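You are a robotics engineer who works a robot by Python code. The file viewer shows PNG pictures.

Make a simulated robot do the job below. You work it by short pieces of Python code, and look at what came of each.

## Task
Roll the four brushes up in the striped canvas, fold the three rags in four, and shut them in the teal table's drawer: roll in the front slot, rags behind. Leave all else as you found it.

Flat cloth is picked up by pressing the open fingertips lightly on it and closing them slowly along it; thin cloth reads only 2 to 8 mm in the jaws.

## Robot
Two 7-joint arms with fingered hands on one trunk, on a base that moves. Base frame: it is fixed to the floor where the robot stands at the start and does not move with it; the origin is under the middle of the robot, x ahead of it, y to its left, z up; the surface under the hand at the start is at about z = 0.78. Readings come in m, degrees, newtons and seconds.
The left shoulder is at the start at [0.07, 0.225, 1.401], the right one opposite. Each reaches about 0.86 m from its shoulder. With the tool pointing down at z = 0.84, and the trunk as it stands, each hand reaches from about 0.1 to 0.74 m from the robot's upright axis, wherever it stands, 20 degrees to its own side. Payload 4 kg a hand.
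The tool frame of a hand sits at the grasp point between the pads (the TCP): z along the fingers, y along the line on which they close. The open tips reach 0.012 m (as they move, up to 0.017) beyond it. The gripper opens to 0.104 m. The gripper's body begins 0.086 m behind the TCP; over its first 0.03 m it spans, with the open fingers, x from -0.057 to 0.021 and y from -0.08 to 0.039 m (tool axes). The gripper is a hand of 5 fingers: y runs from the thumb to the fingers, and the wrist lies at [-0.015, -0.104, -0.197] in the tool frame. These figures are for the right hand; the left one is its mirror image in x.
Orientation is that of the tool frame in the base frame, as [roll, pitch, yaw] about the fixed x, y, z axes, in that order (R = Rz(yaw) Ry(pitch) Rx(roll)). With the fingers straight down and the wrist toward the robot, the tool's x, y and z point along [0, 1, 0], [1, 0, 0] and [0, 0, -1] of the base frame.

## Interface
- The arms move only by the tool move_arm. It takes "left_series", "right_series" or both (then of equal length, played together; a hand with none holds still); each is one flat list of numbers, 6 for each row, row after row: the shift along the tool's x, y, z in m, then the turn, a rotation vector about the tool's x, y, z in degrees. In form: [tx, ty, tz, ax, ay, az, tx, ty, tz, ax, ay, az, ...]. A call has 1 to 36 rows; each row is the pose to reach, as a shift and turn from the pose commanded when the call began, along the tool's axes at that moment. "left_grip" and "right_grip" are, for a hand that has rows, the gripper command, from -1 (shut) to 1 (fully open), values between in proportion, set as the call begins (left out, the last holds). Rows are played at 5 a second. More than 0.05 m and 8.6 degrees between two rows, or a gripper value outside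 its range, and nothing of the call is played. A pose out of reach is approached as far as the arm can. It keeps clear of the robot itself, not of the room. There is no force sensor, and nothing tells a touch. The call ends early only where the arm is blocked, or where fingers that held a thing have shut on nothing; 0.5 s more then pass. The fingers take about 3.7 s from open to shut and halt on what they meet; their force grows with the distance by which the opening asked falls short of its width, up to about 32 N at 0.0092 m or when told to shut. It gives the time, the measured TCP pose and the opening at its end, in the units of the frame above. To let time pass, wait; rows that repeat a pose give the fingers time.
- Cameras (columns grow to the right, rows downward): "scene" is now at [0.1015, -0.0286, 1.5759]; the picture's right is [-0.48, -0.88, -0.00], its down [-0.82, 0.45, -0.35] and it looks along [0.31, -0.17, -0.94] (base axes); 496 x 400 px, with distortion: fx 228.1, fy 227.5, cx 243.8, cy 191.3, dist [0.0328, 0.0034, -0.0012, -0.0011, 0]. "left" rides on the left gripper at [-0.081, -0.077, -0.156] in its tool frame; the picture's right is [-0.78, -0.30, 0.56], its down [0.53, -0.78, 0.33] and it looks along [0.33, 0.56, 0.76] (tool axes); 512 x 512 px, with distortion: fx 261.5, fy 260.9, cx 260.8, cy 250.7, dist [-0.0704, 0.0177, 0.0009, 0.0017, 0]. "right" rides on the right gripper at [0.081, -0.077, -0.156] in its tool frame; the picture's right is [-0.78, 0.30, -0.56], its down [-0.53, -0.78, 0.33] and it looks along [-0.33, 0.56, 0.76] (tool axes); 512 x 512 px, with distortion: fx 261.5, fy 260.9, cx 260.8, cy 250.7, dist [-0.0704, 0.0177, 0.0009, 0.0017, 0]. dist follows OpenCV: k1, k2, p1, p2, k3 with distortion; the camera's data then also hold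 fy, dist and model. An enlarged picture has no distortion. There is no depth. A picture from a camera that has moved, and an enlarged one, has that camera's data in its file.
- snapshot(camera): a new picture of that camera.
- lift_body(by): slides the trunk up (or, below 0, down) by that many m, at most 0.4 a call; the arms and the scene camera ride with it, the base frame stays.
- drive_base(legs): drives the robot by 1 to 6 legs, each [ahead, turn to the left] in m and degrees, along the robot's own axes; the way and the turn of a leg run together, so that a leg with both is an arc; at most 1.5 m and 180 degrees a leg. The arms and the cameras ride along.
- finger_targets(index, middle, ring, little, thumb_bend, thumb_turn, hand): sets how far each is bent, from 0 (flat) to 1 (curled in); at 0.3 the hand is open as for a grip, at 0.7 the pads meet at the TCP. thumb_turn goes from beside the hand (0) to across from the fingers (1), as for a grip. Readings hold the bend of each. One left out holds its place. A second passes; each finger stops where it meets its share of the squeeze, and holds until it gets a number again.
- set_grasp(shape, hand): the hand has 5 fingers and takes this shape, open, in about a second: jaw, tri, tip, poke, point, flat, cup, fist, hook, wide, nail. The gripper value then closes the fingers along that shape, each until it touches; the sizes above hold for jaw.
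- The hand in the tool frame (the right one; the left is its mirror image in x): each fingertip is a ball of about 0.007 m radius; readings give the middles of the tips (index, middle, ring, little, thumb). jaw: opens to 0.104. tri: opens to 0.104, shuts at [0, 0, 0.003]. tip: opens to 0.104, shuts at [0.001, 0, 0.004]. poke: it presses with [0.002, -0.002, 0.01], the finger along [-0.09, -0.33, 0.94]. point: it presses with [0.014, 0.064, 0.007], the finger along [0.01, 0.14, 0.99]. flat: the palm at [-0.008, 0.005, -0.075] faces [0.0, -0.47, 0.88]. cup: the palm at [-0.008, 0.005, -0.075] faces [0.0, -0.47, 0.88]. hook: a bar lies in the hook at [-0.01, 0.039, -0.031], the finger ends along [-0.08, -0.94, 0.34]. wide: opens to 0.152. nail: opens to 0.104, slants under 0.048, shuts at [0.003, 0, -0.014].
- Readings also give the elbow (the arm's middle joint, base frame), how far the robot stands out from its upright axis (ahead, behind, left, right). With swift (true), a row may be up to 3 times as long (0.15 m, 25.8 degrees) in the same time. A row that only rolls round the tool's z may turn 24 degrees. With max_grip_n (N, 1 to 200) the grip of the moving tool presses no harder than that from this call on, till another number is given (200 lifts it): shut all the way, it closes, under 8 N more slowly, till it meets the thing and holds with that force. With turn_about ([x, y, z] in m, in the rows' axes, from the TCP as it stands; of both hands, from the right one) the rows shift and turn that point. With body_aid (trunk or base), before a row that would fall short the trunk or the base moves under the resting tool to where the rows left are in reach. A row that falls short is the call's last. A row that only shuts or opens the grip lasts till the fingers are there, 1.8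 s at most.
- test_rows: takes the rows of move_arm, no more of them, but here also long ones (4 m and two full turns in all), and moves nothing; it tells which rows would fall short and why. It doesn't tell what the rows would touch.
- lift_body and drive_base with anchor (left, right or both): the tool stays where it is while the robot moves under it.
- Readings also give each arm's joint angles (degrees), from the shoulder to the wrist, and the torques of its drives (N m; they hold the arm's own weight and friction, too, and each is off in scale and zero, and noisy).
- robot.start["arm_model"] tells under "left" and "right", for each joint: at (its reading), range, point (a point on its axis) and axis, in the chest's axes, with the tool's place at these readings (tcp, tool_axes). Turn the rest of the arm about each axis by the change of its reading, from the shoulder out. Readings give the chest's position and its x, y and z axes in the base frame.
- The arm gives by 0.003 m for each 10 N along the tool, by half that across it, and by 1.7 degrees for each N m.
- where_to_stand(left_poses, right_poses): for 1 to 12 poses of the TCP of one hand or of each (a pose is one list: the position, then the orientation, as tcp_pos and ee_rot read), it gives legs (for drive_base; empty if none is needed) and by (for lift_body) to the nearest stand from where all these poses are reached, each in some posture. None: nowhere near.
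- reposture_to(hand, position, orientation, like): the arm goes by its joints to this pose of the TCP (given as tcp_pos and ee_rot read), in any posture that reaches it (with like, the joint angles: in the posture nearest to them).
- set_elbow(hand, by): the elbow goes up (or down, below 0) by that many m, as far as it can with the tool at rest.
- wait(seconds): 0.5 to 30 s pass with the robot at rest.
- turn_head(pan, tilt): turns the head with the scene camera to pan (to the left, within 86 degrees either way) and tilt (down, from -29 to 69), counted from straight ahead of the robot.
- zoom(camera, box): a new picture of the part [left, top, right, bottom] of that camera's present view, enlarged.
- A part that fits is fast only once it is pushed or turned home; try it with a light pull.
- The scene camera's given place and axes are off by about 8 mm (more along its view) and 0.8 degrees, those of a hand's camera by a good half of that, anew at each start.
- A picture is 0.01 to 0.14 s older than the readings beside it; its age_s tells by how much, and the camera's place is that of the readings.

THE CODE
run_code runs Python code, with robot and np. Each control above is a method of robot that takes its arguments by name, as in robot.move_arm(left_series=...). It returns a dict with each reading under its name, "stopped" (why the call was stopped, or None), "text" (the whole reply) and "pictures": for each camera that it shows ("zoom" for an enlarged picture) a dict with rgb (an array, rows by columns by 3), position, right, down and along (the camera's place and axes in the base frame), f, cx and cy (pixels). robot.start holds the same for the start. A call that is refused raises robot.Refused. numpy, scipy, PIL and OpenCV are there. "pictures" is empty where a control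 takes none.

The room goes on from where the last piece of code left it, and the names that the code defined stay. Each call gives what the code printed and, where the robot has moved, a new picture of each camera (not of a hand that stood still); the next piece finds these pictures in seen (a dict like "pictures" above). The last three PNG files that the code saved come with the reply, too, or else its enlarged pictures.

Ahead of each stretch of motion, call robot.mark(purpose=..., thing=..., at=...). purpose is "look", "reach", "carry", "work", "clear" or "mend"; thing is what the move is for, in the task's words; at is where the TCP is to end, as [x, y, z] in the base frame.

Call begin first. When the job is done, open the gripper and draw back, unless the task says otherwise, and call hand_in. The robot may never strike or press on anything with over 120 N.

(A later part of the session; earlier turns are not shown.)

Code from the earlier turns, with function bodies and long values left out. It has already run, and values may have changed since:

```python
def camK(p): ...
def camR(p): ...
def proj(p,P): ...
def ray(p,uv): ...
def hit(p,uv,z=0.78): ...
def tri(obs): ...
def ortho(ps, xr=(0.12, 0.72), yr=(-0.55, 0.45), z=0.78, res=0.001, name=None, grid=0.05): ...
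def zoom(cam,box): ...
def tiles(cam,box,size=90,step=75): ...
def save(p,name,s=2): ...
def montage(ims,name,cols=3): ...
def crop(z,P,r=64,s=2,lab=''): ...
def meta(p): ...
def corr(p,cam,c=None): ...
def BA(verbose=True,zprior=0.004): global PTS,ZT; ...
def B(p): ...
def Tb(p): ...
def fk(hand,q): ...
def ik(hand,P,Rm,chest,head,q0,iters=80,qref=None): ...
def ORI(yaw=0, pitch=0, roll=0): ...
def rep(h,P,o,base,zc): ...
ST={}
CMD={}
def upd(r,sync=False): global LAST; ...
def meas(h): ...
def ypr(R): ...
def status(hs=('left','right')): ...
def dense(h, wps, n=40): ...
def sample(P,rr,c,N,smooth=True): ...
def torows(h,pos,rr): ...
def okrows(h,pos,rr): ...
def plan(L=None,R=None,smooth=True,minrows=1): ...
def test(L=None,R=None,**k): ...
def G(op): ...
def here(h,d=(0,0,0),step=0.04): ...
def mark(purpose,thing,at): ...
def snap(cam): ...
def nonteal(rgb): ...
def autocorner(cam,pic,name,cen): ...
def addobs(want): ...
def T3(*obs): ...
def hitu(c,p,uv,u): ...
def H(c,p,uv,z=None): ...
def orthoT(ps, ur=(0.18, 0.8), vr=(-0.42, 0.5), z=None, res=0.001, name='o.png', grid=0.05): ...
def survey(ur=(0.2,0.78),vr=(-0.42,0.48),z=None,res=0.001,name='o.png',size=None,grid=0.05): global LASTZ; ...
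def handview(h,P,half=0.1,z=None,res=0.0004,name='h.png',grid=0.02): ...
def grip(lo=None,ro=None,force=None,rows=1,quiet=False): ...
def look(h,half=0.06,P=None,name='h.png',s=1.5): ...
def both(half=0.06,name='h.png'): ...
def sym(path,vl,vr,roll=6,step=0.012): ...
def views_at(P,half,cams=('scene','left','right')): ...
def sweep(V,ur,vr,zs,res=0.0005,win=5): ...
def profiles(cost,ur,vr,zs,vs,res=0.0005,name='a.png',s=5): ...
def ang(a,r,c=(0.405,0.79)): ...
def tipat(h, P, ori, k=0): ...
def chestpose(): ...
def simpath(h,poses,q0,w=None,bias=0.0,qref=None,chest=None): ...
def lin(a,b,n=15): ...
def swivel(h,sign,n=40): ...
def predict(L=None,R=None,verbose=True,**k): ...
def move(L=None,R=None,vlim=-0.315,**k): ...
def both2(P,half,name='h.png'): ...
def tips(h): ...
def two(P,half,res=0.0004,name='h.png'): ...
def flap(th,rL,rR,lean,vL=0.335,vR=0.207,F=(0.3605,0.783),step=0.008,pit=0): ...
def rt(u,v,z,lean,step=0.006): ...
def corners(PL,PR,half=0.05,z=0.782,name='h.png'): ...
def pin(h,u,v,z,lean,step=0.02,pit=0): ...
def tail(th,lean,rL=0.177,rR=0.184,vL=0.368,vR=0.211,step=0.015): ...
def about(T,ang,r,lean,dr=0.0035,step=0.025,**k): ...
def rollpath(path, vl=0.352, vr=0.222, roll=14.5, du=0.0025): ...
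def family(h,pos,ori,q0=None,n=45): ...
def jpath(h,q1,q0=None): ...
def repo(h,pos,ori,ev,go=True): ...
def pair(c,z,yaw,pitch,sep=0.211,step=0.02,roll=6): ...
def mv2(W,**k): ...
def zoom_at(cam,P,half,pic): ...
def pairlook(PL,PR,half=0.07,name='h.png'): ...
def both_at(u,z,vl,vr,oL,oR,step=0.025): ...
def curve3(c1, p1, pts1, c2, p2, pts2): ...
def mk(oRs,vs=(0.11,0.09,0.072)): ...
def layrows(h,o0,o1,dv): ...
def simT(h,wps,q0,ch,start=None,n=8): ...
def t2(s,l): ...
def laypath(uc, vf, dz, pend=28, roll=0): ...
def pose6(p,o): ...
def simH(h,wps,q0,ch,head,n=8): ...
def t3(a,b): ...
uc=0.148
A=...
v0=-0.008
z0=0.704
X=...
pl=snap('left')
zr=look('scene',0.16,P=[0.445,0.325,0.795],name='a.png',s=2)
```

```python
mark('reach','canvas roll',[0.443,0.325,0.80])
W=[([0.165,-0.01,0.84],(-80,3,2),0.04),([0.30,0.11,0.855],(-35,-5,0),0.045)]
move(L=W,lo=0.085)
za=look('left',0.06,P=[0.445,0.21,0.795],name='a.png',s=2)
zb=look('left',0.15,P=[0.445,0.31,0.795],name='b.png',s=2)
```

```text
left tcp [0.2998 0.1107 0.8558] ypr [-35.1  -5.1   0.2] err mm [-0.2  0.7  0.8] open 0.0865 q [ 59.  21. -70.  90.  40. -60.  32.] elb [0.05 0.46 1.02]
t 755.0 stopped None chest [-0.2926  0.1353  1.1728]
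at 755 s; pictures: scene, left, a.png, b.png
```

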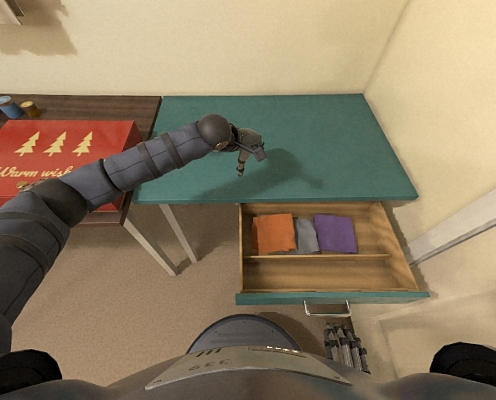

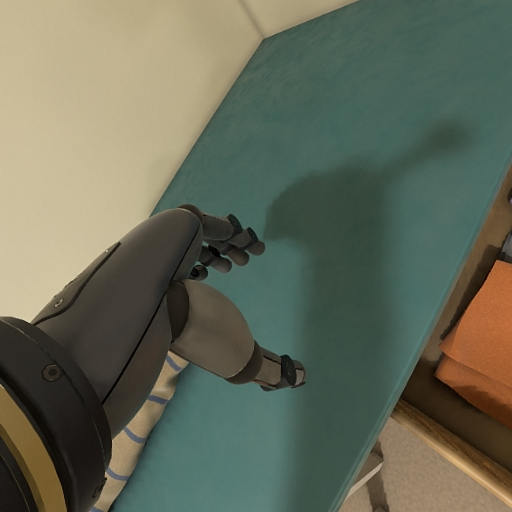

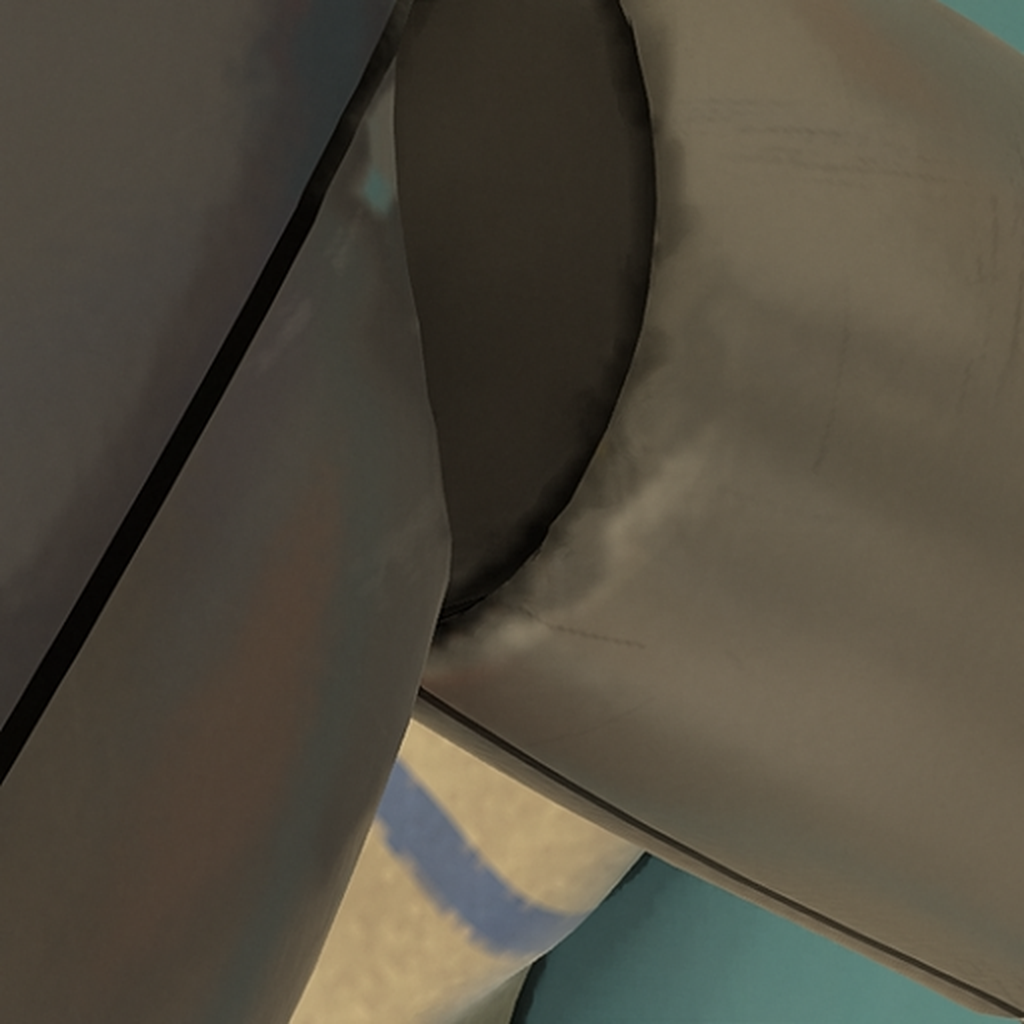

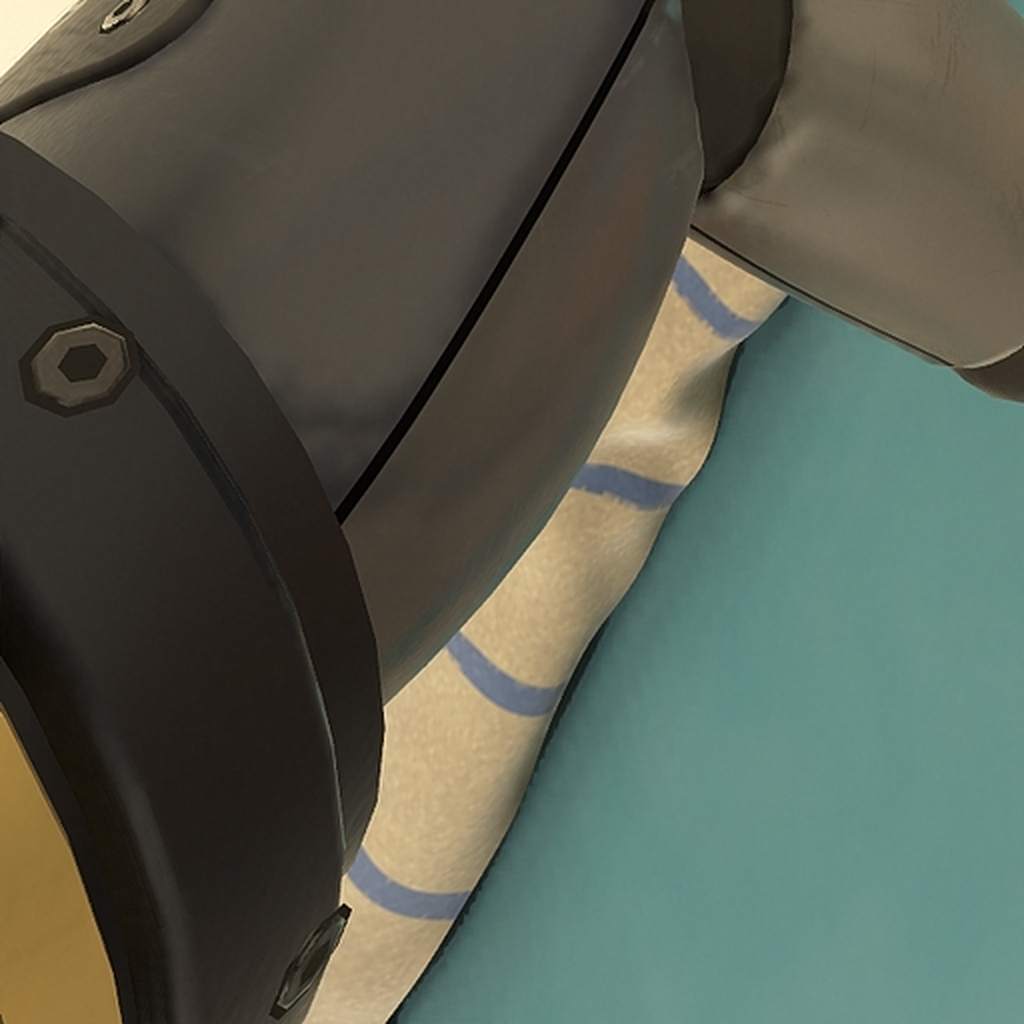

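```python
zd=look('scene',0.24,P=[0.10,-0.07,0.68],name='c.png',s=2)
W=[([0.39,0.16,0.858],(-12,-8,0),0.045),([0.437,0.20,0.856],(0,-10,0),0.035)]
move(L=W)
za=look('left',0.06,P=[0.445,0.21,0.795],name='a.png',s=2)
```

```text
left tcp [0.4373 0.2005 0.8569] ypr [ 0.2 -9.9 -0. ] err mm [0.3 0.5 0.9] open 0.0865 q [ 62.  14. -65.  66.  22. -62.  54.] elb [0.07 0.42 1.03]
t 756.6 stopped None chest [-0.2926  0.1354  1.1721]
at 757 s; pictures: scene, left, c.png, a.png
```

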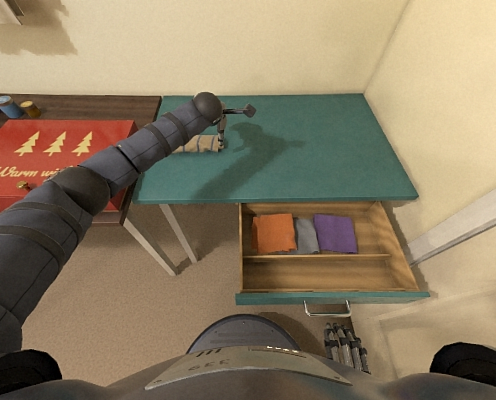

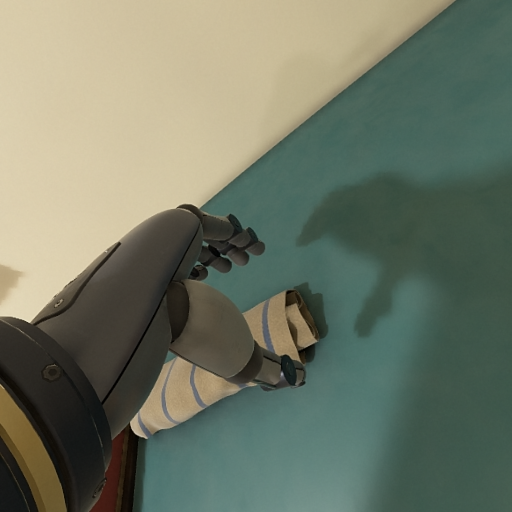

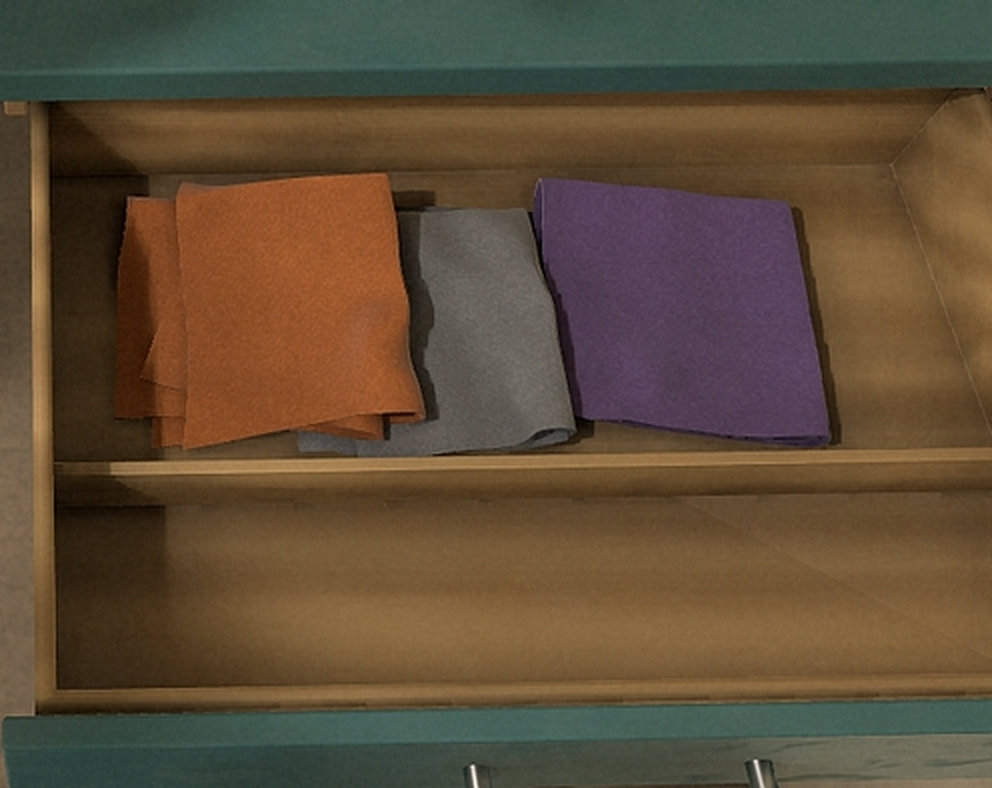

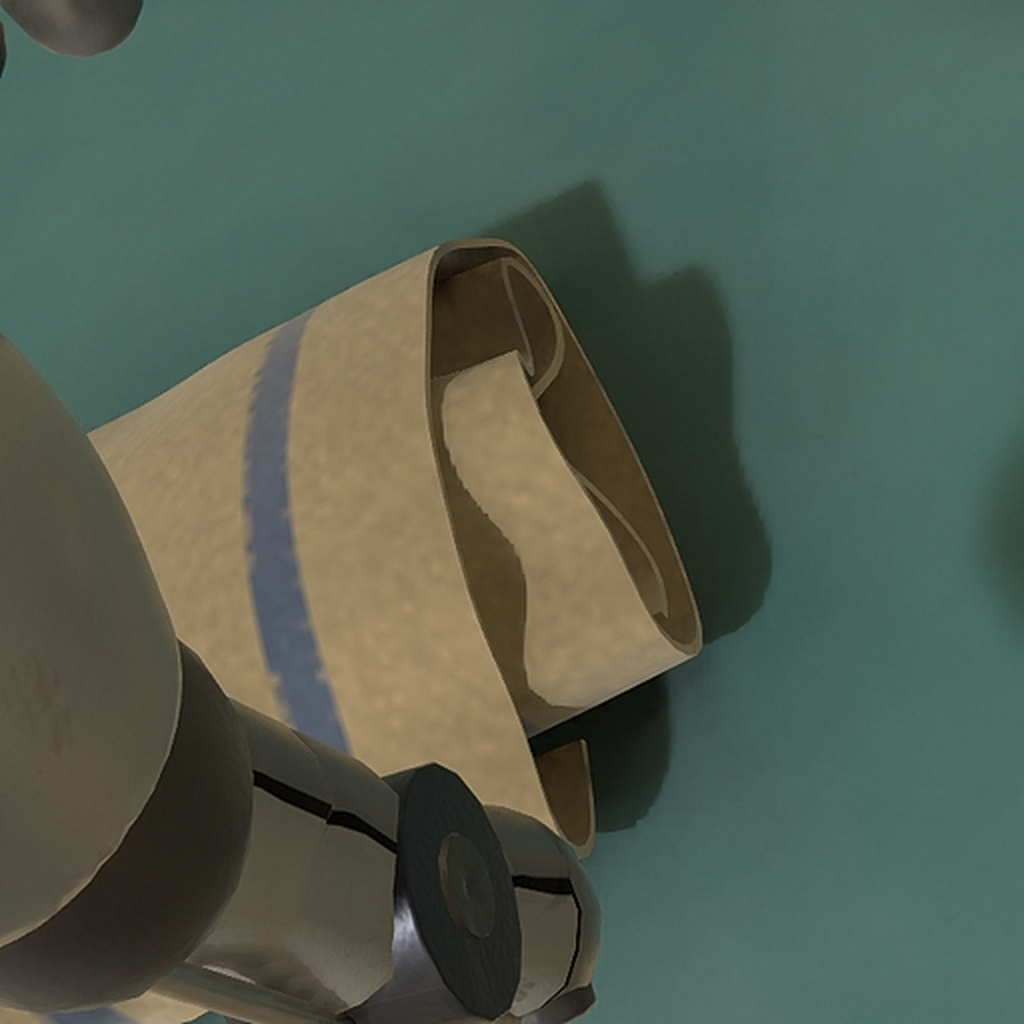

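```python
for nm,uv,z in [('near',(585,855),0.787),('tail',(585,740),0.782),('far',(470,240),0.796),('inner near',(700,650),0.79)]:
    print(nm,np.round(H('left',za,np.array(uv)/2,z),4))
W=[([0.441,0.30,0.848],(0,-7,0),0.04),([0.441,0.325,0.828],(0,-6,0),0.02)]
move(L=W)
print(tips('left'))
pl=snap('left')
orthoT([('left',pl)],(0.36,0.54),(0.18,0.48),0.792,0.00035,'b.png',0.02)
```

```text
near [[0.4094 0.2176 0.787 ]]
tail [[0.4223 0.2158 0.782 ]]
far [[0.4785 0.2043 0.796 ]]
inner near [[0.4225 0.1964 0.79  ]]
left tcp [0.4412 0.3258 0.8277] ypr [-0.1 -6.   0.1] err mm [ 0.2  0.8 -0.3] open 0.0865 q [ 60.  27. -63.  65.  34. -54.  41.] elb [0.04 0.49 1.03]
t 758.2 stopped None chest [-0.2926  0.1353  1.1718]
[[0.4908 0.3195 0.8287]
 [0.4905 0.3371 0.8283]
 [0.4908 0.3537 0.833 ]
 [0.4869 0.3674 0.8459]
 [0.3923 0.3264 0.8196]]
at 758 s; pictures: scene, left, b.png
```

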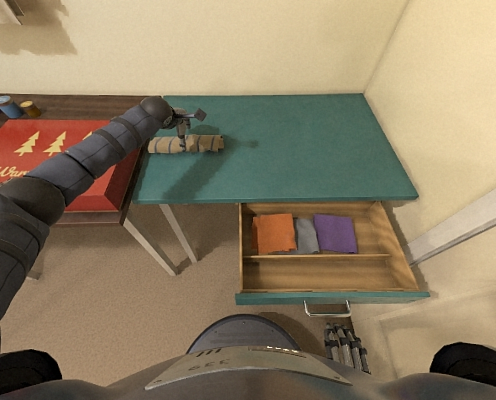

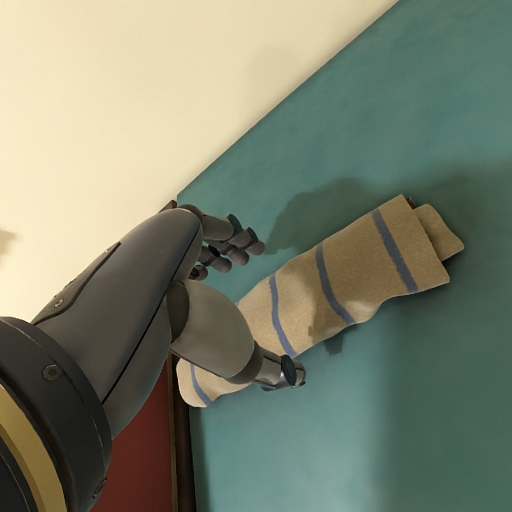

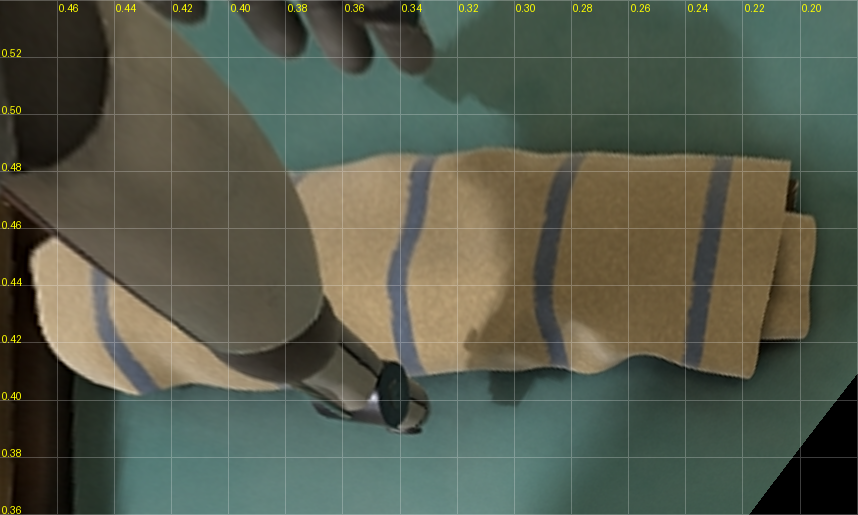

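```python
move(L=[([0.446,0.325,0.812],(0,-6,0),0.012),([0.446,0.325,0.798],(0,-6,0),0.008)])
print(tips('left'))
n=12
W=[([0.446,0.325,0.798-0.0005*(i+1)/n],(0,-6+6*(i+1)/n,0),0.01) for i in range(n)]
move(L=W,lo=0.0,force=9)
print(tips('left'))
za=look('left',0.14,P=[0.445,0.29,0.80],name='a.png',s=2)
zb=look('scene',0.15,P=[0.445,0.325,0.80],name='b.png',s=2)
```

```text
left tcp [0.4461 0.3251 0.7987] ypr [-0.1 -6.   0.1] err mm [0.1 0.1 0.7] open 0.0865 q [ 58.  24. -63.  60.  33. -50.  40.] elb [0.04 0.48 1.02]
t 759.4 stopped None chest [-0.2925  0.1355  1.1718]
[[0.4957 0.3188 0.7997]
 [0.4954 0.3364 0.7993]
 [0.4957 0.353  0.804 ]
 [0.4918 0.3667 0.8169]
 [0.3972 0.3257 0.7906]]
left tcp [0.4459 0.3259 0.7982] ypr [-0.1 -0.3  0.1] err mm [-0.1  0.9  0.7] open 0.0728 q [ 61.  22. -63.  53.  40. -53.  34.] elb [0.06 0.46 1.03]
t 760.2 stopped None chest [-0.293   0.1359  1.1718]
[[0.4891 0.3191 0.7944]
 [0.4863 0.3372 0.794 ]
 [0.4894 0.3526 0.7986]
 [0.481  0.3681 0.8088]
 [0.4015 0.3263 0.7962]]
at 763 s; pictures: scene, left, a.png, b.png
```

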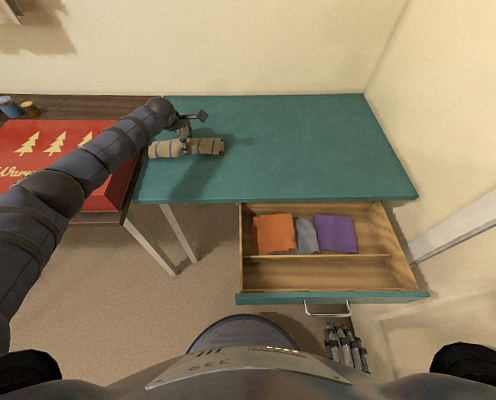

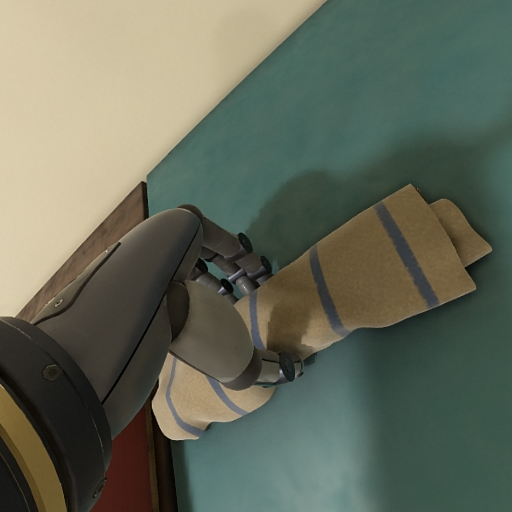

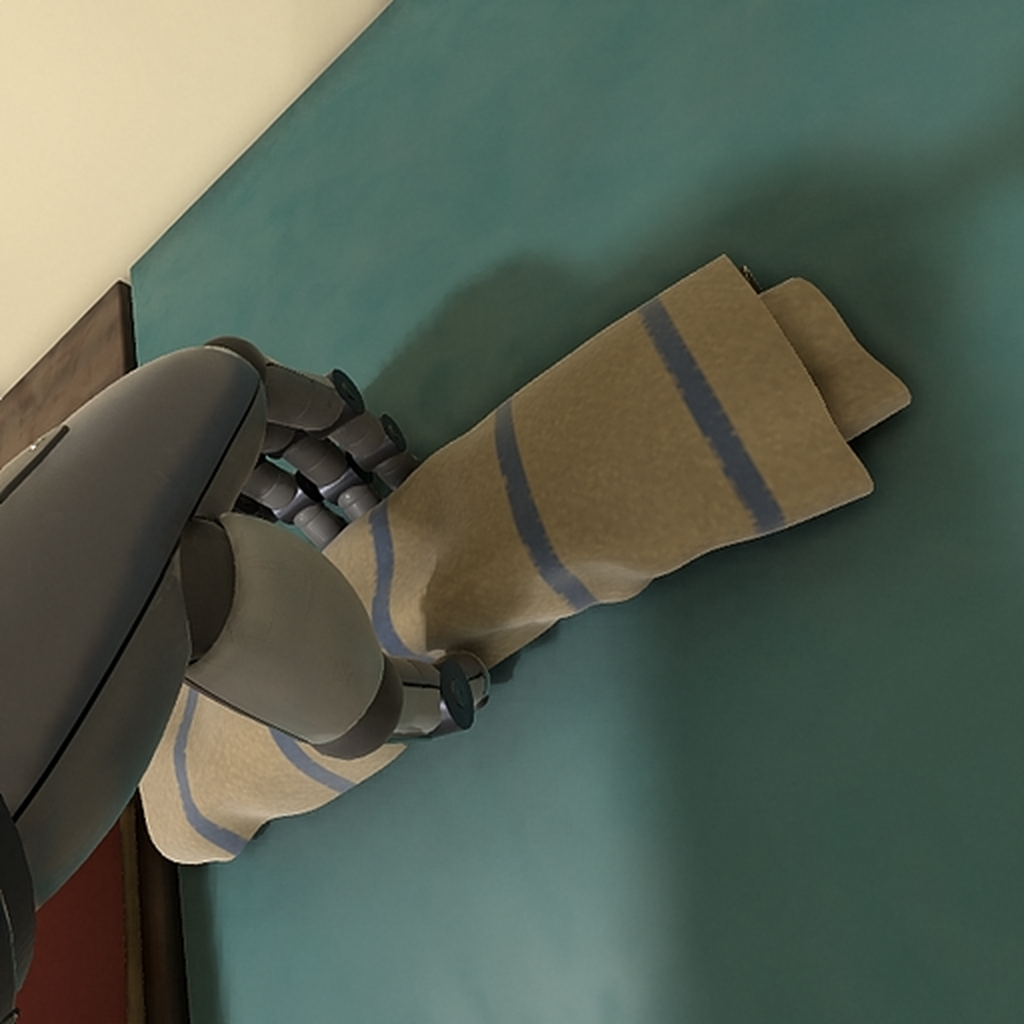

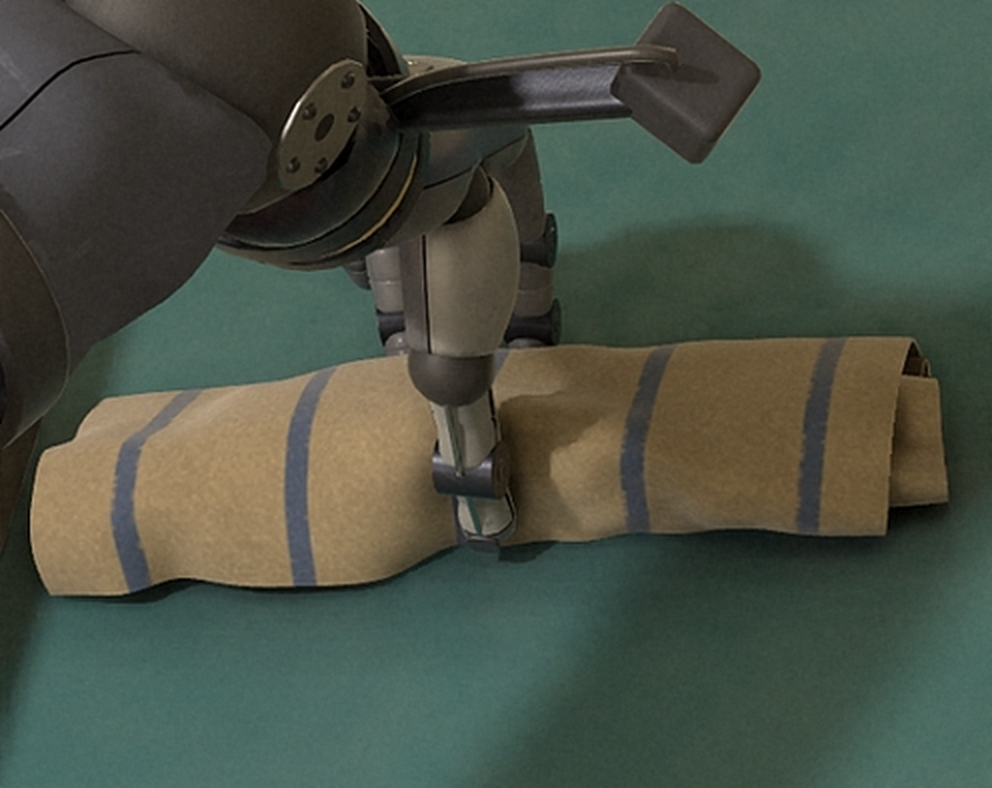

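```python
upd(robot.wait(seconds=1.0),True)
print(ST['left_opening'],ST['left_bend']); print(tips('left'))
za=look('left',0.14,P=[0.445,0.29,0.80],name='a.png',s=2)
zb=look('scene',0.15,P=[0.445,0.325,0.80],name='b.png',s=2)
```

```text
0.0381 [0.65, 0.67, 0.68, 0.44, 0.46, 0.99]
[[0.4551 0.3195 0.7948]
 [0.4567 0.3363 0.7975]
 [0.4546 0.3535 0.7997]
 [0.4883 0.3675 0.8116]
 [0.3995 0.3251 0.7975]]
at 767 s; pictures: scene, a.png, b.png
```

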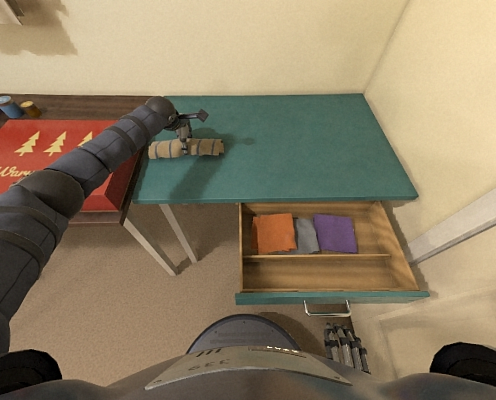

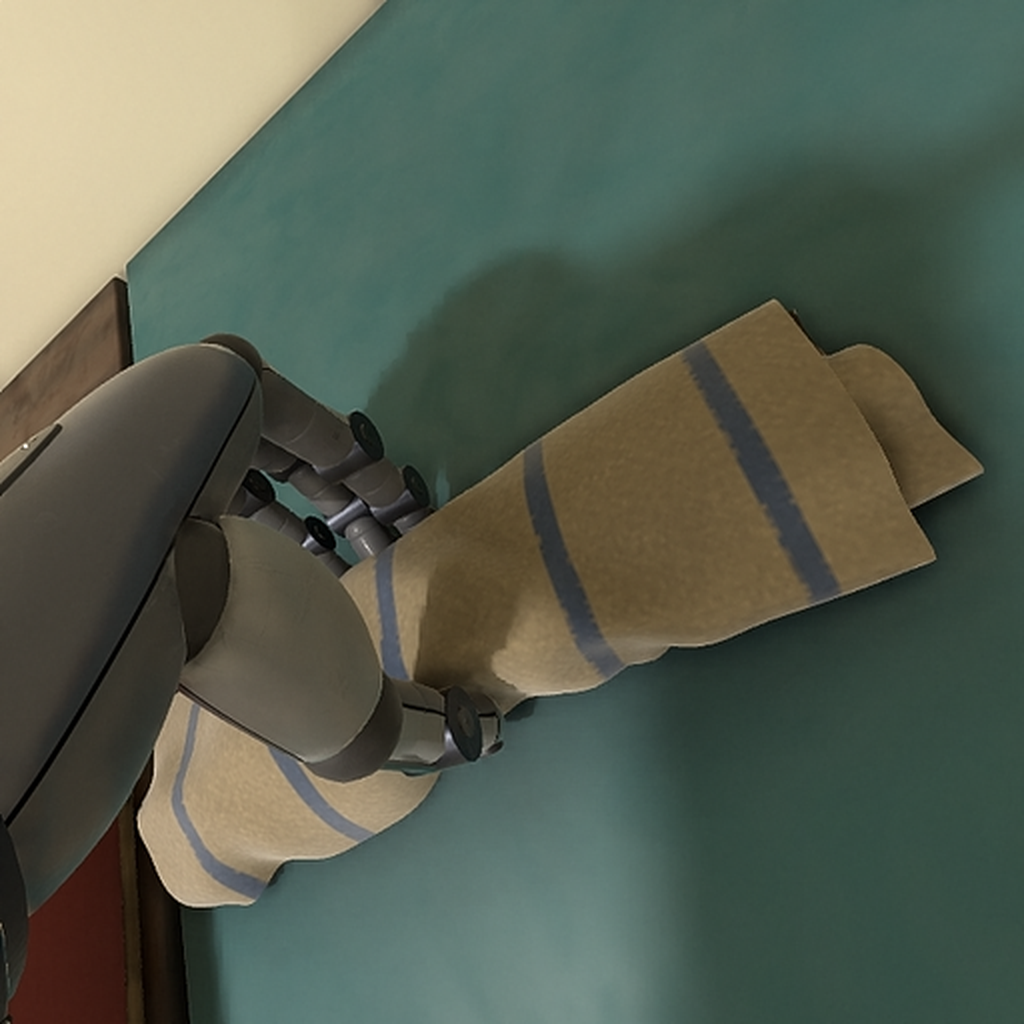

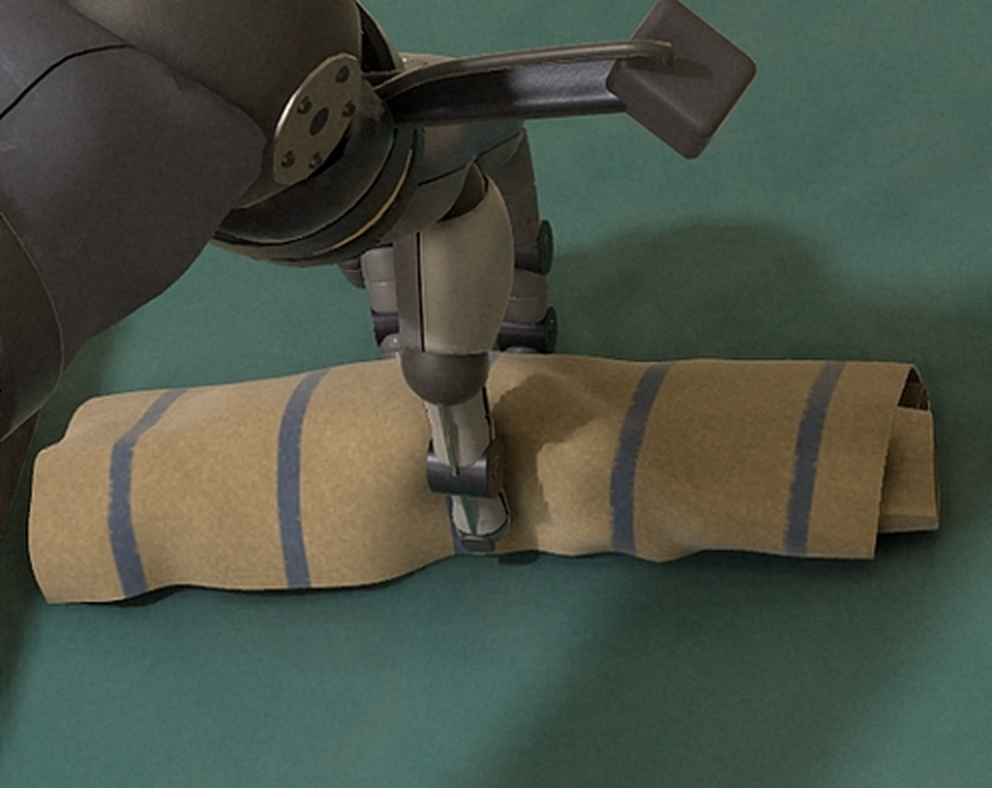

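```python
r=test(L=[([0.446,0.325,0.7976],(0,0,0),0.01)])
f=np.array(r['left fingertips at the last pose, as now bent (base frame)'])
print(np.round(Tb(f),4))
za=look('left',0.07,P=[0.43,0.32,0.80],name='a.png',s=2)
zb=look('scene',0.07,P=[0.43,0.325,0.80],name='b.png',s=2)
```

```text
rows 1 every row is in reach
left fingertips at the last pose, as now bent (base frame): [[0.506, 0.238, 0.79], [0.509, 0.255, 0.792], [0.509, 0.272, 0.794], [0.545, 0.281, 0.807], [0.45, 0.253, 0.792]]
[[0.4587 0.3199 0.79  ]
 [0.4588 0.3371 0.792 ]
 [0.4559 0.3539 0.794 ]
 [0.4899 0.3688 0.807 ]
 [0.4009 0.3252 0.792 ]]
at 767 s; pictures: scene, a.png, b.png
```

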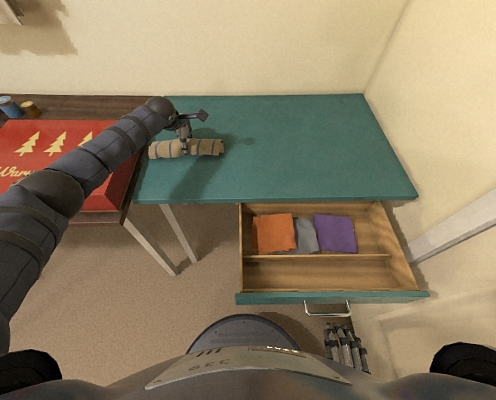

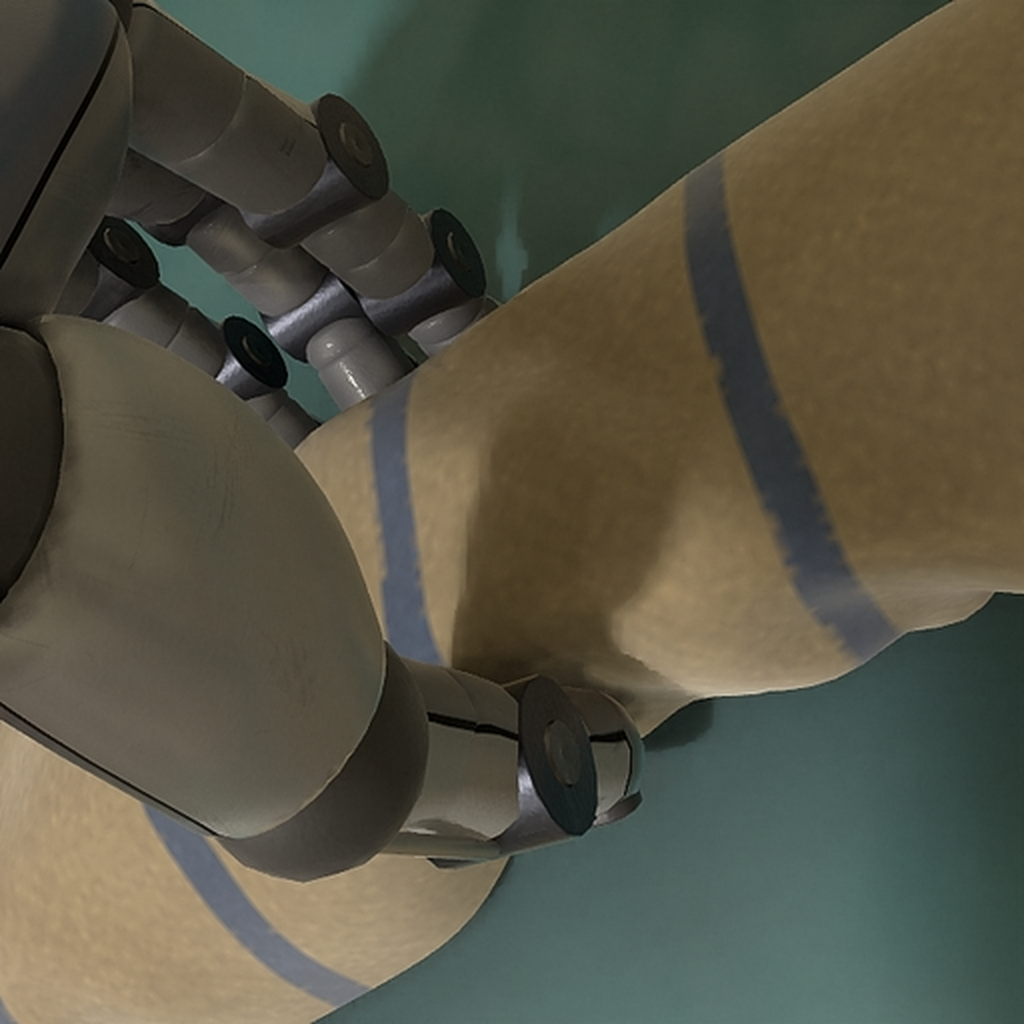

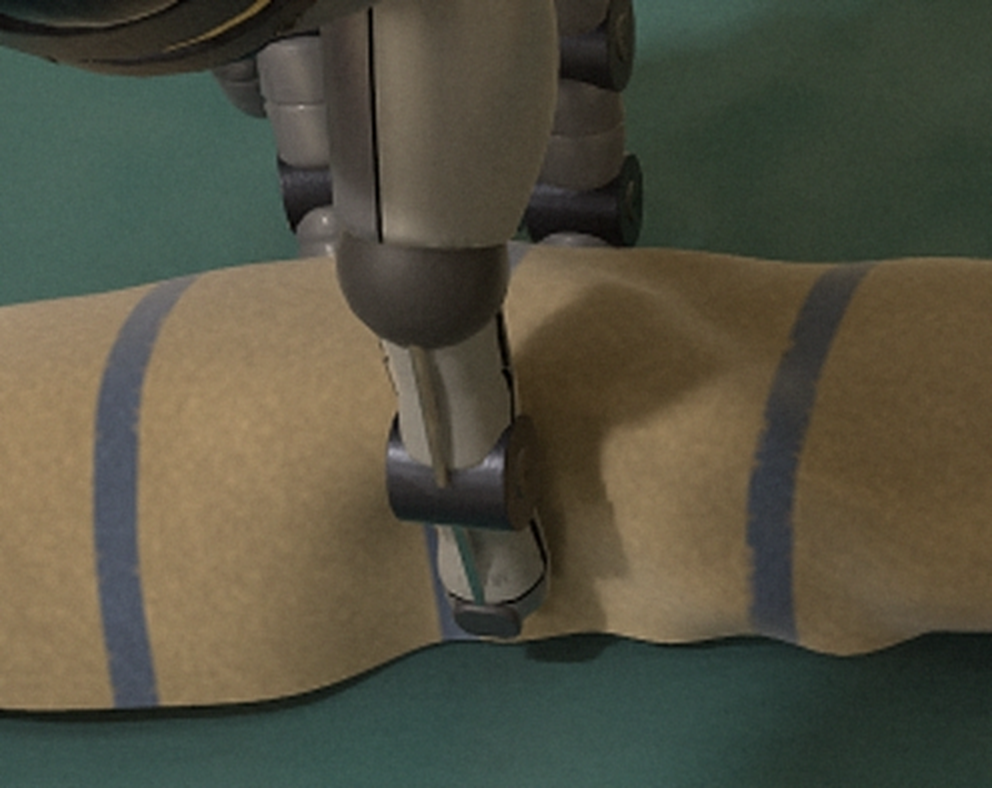

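```python
status()
print(ST['left_fingertips'], ST['left_joint torques'])
```

```text
left tcp [0.4449 0.3251 0.8001] ypr [0.  0.3 0.1] err mm [0. 0. 0.] open 0.0381 q [ 61.  21. -63.  53.  40. -54.  33.] elb [0.06 0.46 1.03]
right tcp [-0.1252 -0.0707  0.7051] ypr [ -0.5 -78.1   0.5] err mm [0. 0. 0.] open 0.0264 q [-45.  12. -19.  72.  18.  92. -14.] elb [-0.44 -0.15  0.93]
t 767.2 stopped None chest [-0.2937  0.1352  1.1718]
[[-0.0056, 0.0102, 0.0052], [0.0112, 0.0118, 0.0026], [0.0284, 0.0097, 0.0004], [0.0424, 0.0434, -0.0117], [0.0, -0.0454, 0.0028]] [17.41, 0.78, 4.53, 3.02, -0.51, 0.86, 0.03]
at 767 s; pictures: none, as the robot has not moved
```

```python
CMD['left']=(B([0.446,0.325,0.7975]),ORI(0,0,0))
mark('carry','canvas roll',[0.03,-0.04,0.705])
move(L=[([0.446,0.325,0.81],(0,0,0),0.006),([0.444,0.325,0.845],(0,0,0),0.012)])
print(ST['left_fingertips'],ST['left_bend'])
za=look('left',0.14,P=[0.43,0.29,0.84],name='a.png',s=2)
zb=look('scene',0.15,P=[0.43,0.325,0.83],name='b.png',s=2)
```

```text
left tcp [0.4435 0.3253 0.8452] ypr [-0.1  0.2  0.1] err mm [-0.5  0.3  0.2] open 0.0174 q [ 65.  24. -63.  59.  42. -60.  35.] elb [0.06 0.48 1.05]
t 769.0 stopped None chest [-0.2924  0.1353  1.1715]
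[[-0.0069, 0.0033, 0.005], [0.0109, 0.0047, 0.0029], [0.028, 0.0031, 0.0023], [0.0429, 0.0424, -0.0132], [0.0, -0.0357, 0.0033]] [0.69, 0.71, 0.71, 0.44, 0.55, 1.0]
at 772 s; pictures: scene, left, a.png, b.png
```

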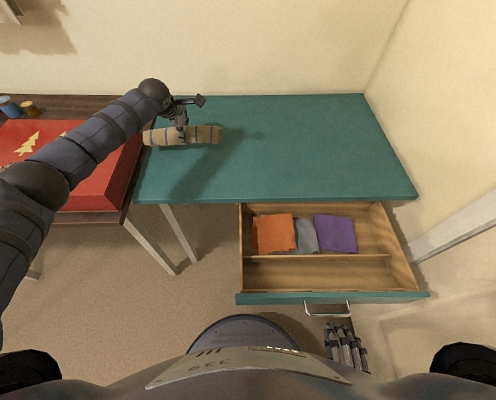

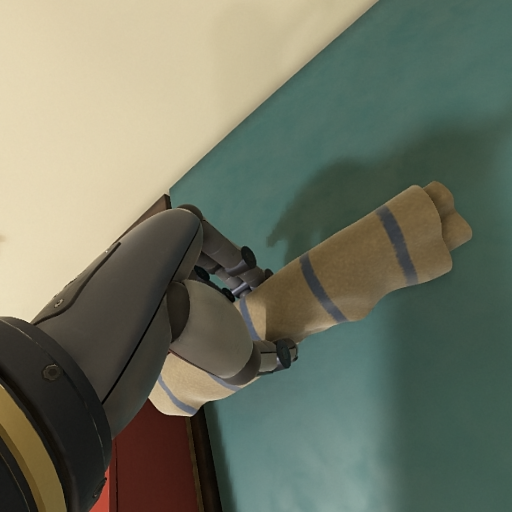

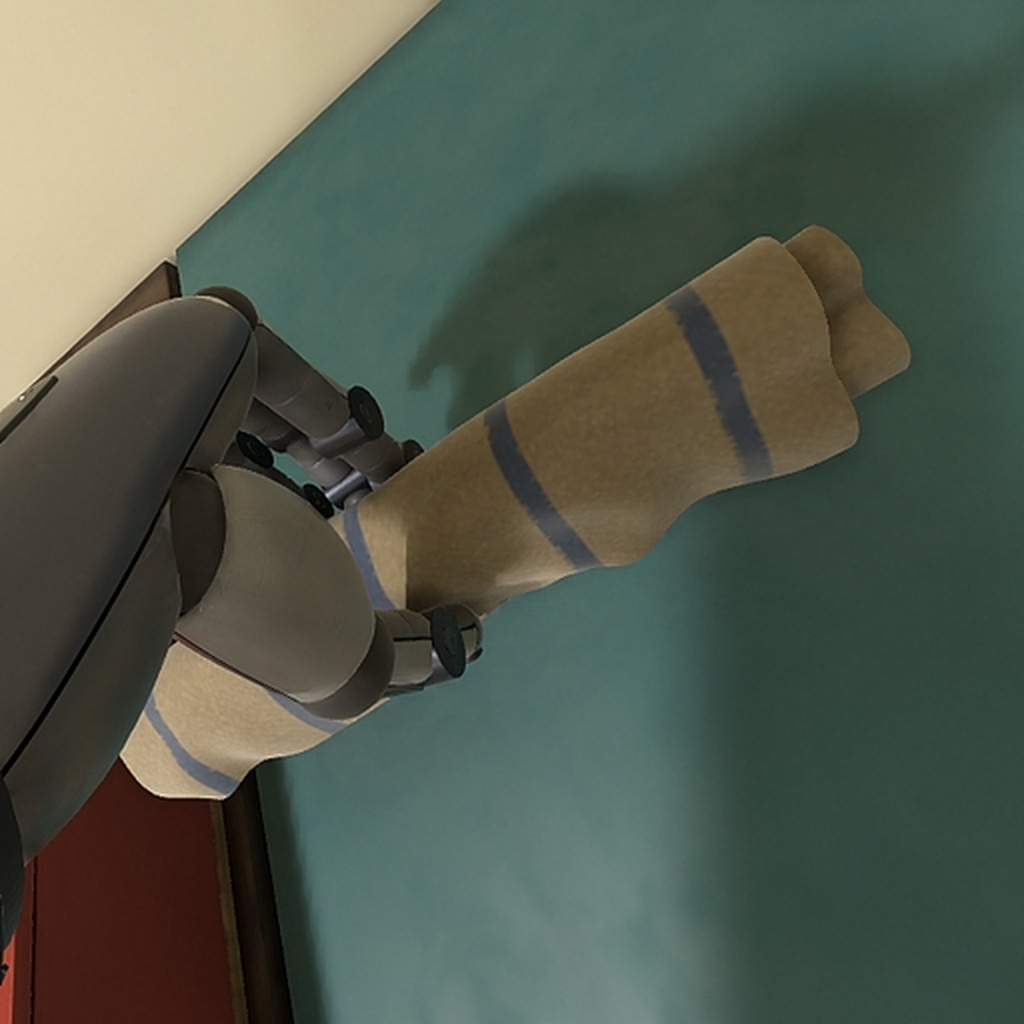

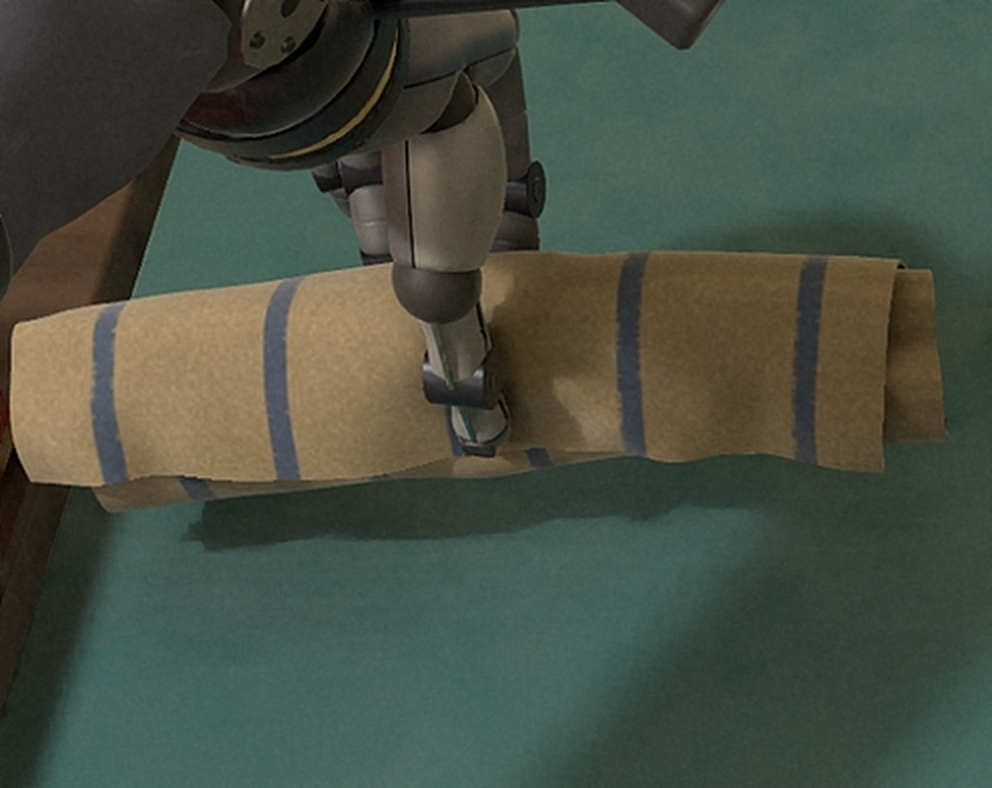

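```python
def t3(a,b,s=2): 
    return T3(('left',za,np.array(a)/s),('scene',zb,np.array(b)/s))
print('right top',t3((765,238),(895,260)))
print('right near flap',t3((858,435),(884,472)))
print('right inner near',t3((908,360),(946,438)))
print('right inner far',t3((815,226),(932,270)))
print('left near flap',t3((225,798),(28,482)))
r=test(L=[([0.444,0.325,0.845],(0,0,0),0.01)])
print(np.round(Tb(np.array(r['left fingertips at the last pose, as now bent (base frame)'])),4))
for z in [0.782,0.79,0.80,0.81]: print(z,np.round(H('scene',zb,np.array([(105,510),(460,477)])/2,z),3))
zc=look('scene',0.08,P=[0.43,0.39,0.81],name='c.png',s=2)
```

```text
right top (array([0.4473, 0.2082, 0.865 ]), [0.0005, 0.0005])
right near flap (array([0.4116, 0.2129, 0.819 ]), [0.0015, 0.0015])
right inner near (array([0.4206, 0.195 , 0.8239]), [0.0016, 0.0016])
right inner far (array([0.4451, 0.1985, 0.8626]), [0.0003, 0.0003])
left near flap (array([0.3997, 0.4499, 0.8229]), [0.0064, 0.0064])
rows 1 every row is in reach
left fingertips at the last pose, as now bent (base frame): [[0.495, 0.239, 0.84], [0.498, 0.257, 0.842], [0.5, 0.273, 0.843], [0.542, 0.282, 0.858], [0.458, 0.252, 0.842]]
[[0.4477 0.319  0.84  ]
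 [0.4476 0.3372 0.842 ]
 [0.4469 0.3533 0.843 ]
 [0.4867 0.3693 0.858 ]
 [0.409  0.3256 0.842 ]]
0.782 [[0.438 0.455 0.782]
 [0.45  0.349 0.782]]
0.79 [[0.429 0.45  0.79 ]
 [0.442 0.346 0.79 ]]
0.8 [[0.419 0.445 0.8  ]
 [0.431 0.343 0.8  ]]
0.81 [[0.408 0.439 0.81 ]
 [0.42  0.339 0.81 ]]
at 773 s; pictures: scene, c.png
```

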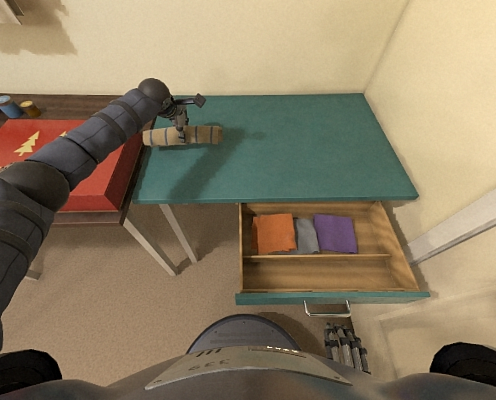

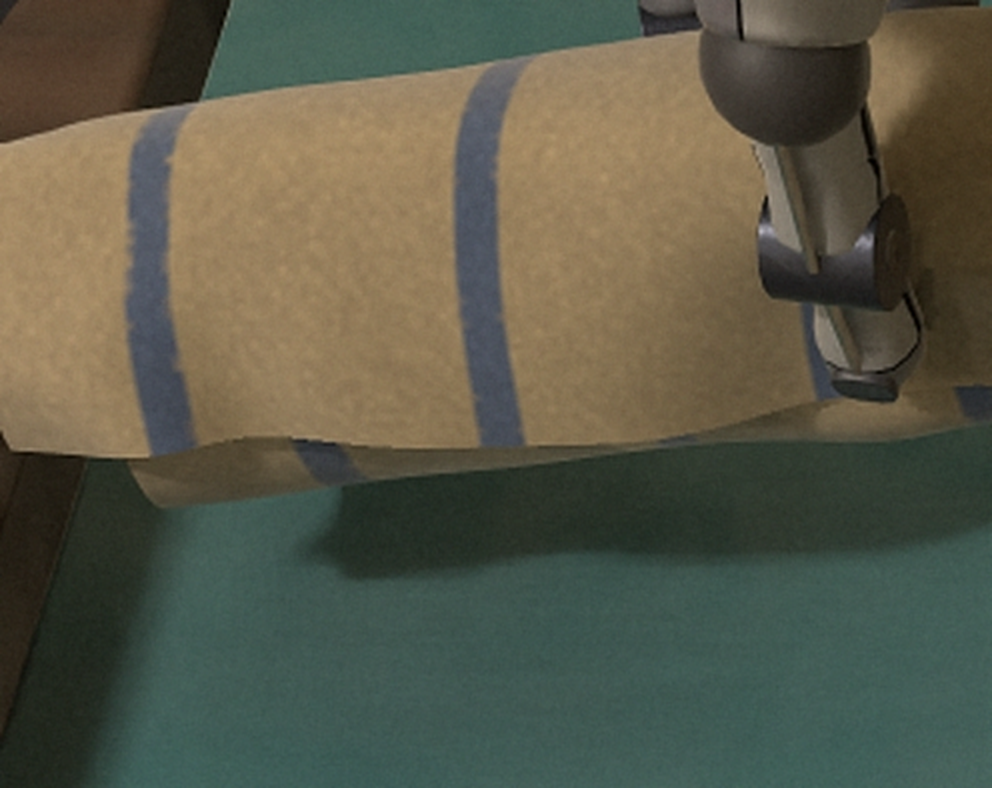

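```python
print('thumb joint',t3((447,640),(490,388)))
print('thumb ball',t3((350,672),(436,283)))
C=[([0.43,0.315,0.862],(0,0,0),0.013),([0.39,0.27,0.868],(0,-2,0),0.025),([0.24,0.10,0.865],(0,-4,0),0.035),([0.13,-0.01,0.84],(0,-4,0),0.03),([0.07,-0.038,0.805],(0,-3,0),0.02),([0.046,-0.04,0.775],(0,-2,0),0.014)]
D=[([0.043,-0.04,0.735],(0,-1,0),0.012),([0.041,-0.04,0.716],(0,0,0),0.008),([0.021,-0.04,0.708],(0,6,0),0.008)]
test(L=C+D)
move(L=C)
print(ST['left_fingertips'])
za=look('left',0.16,P=[0.03,-0.07,0.73],name='a.png',s=2)
zb=look('scene',0.2,P=[0.03,-0.05,0.73],name='b.png',s=2)
```

```text
thumb joint (array([0.4027, 0.3177, 0.8593]), [0.0004, 0.0004])
thumb ball (array([0.3966, 0.3213, 0.8991]), [0.001, 0.001])
rows 32 every row is in reach
left fingertips at the last pose, as now bent (base frame): [[0.017, -0.05, 0.703], [0.02, -0.032, 0.705], [0.022, -0.015, 0.706], [0.065, -0.007, 0.717], [-0.02, -0.036, 0.709]]
left tcp [ 0.0459 -0.0396  0.775 ] ypr [-0.  -2.2  0.1] err mm [-0.1  0.4  0. ] open 0.017 q [  43.  -11.  -94.   95.    5. -106.   95.] elb [-0.    0.28  0.94]
t 778.1 stopped None chest [-0.2926  0.1351  1.172 ]
[[-0.0069, 0.0033, 0.005], [0.0113, 0.0047, 0.0038], [0.028, 0.0031, 0.0023], [0.0429, 0.0424, -0.0132], [0.0, -0.0357, 0.0033]]
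at 781 s; pictures: scene, left, a.png, b.png
```

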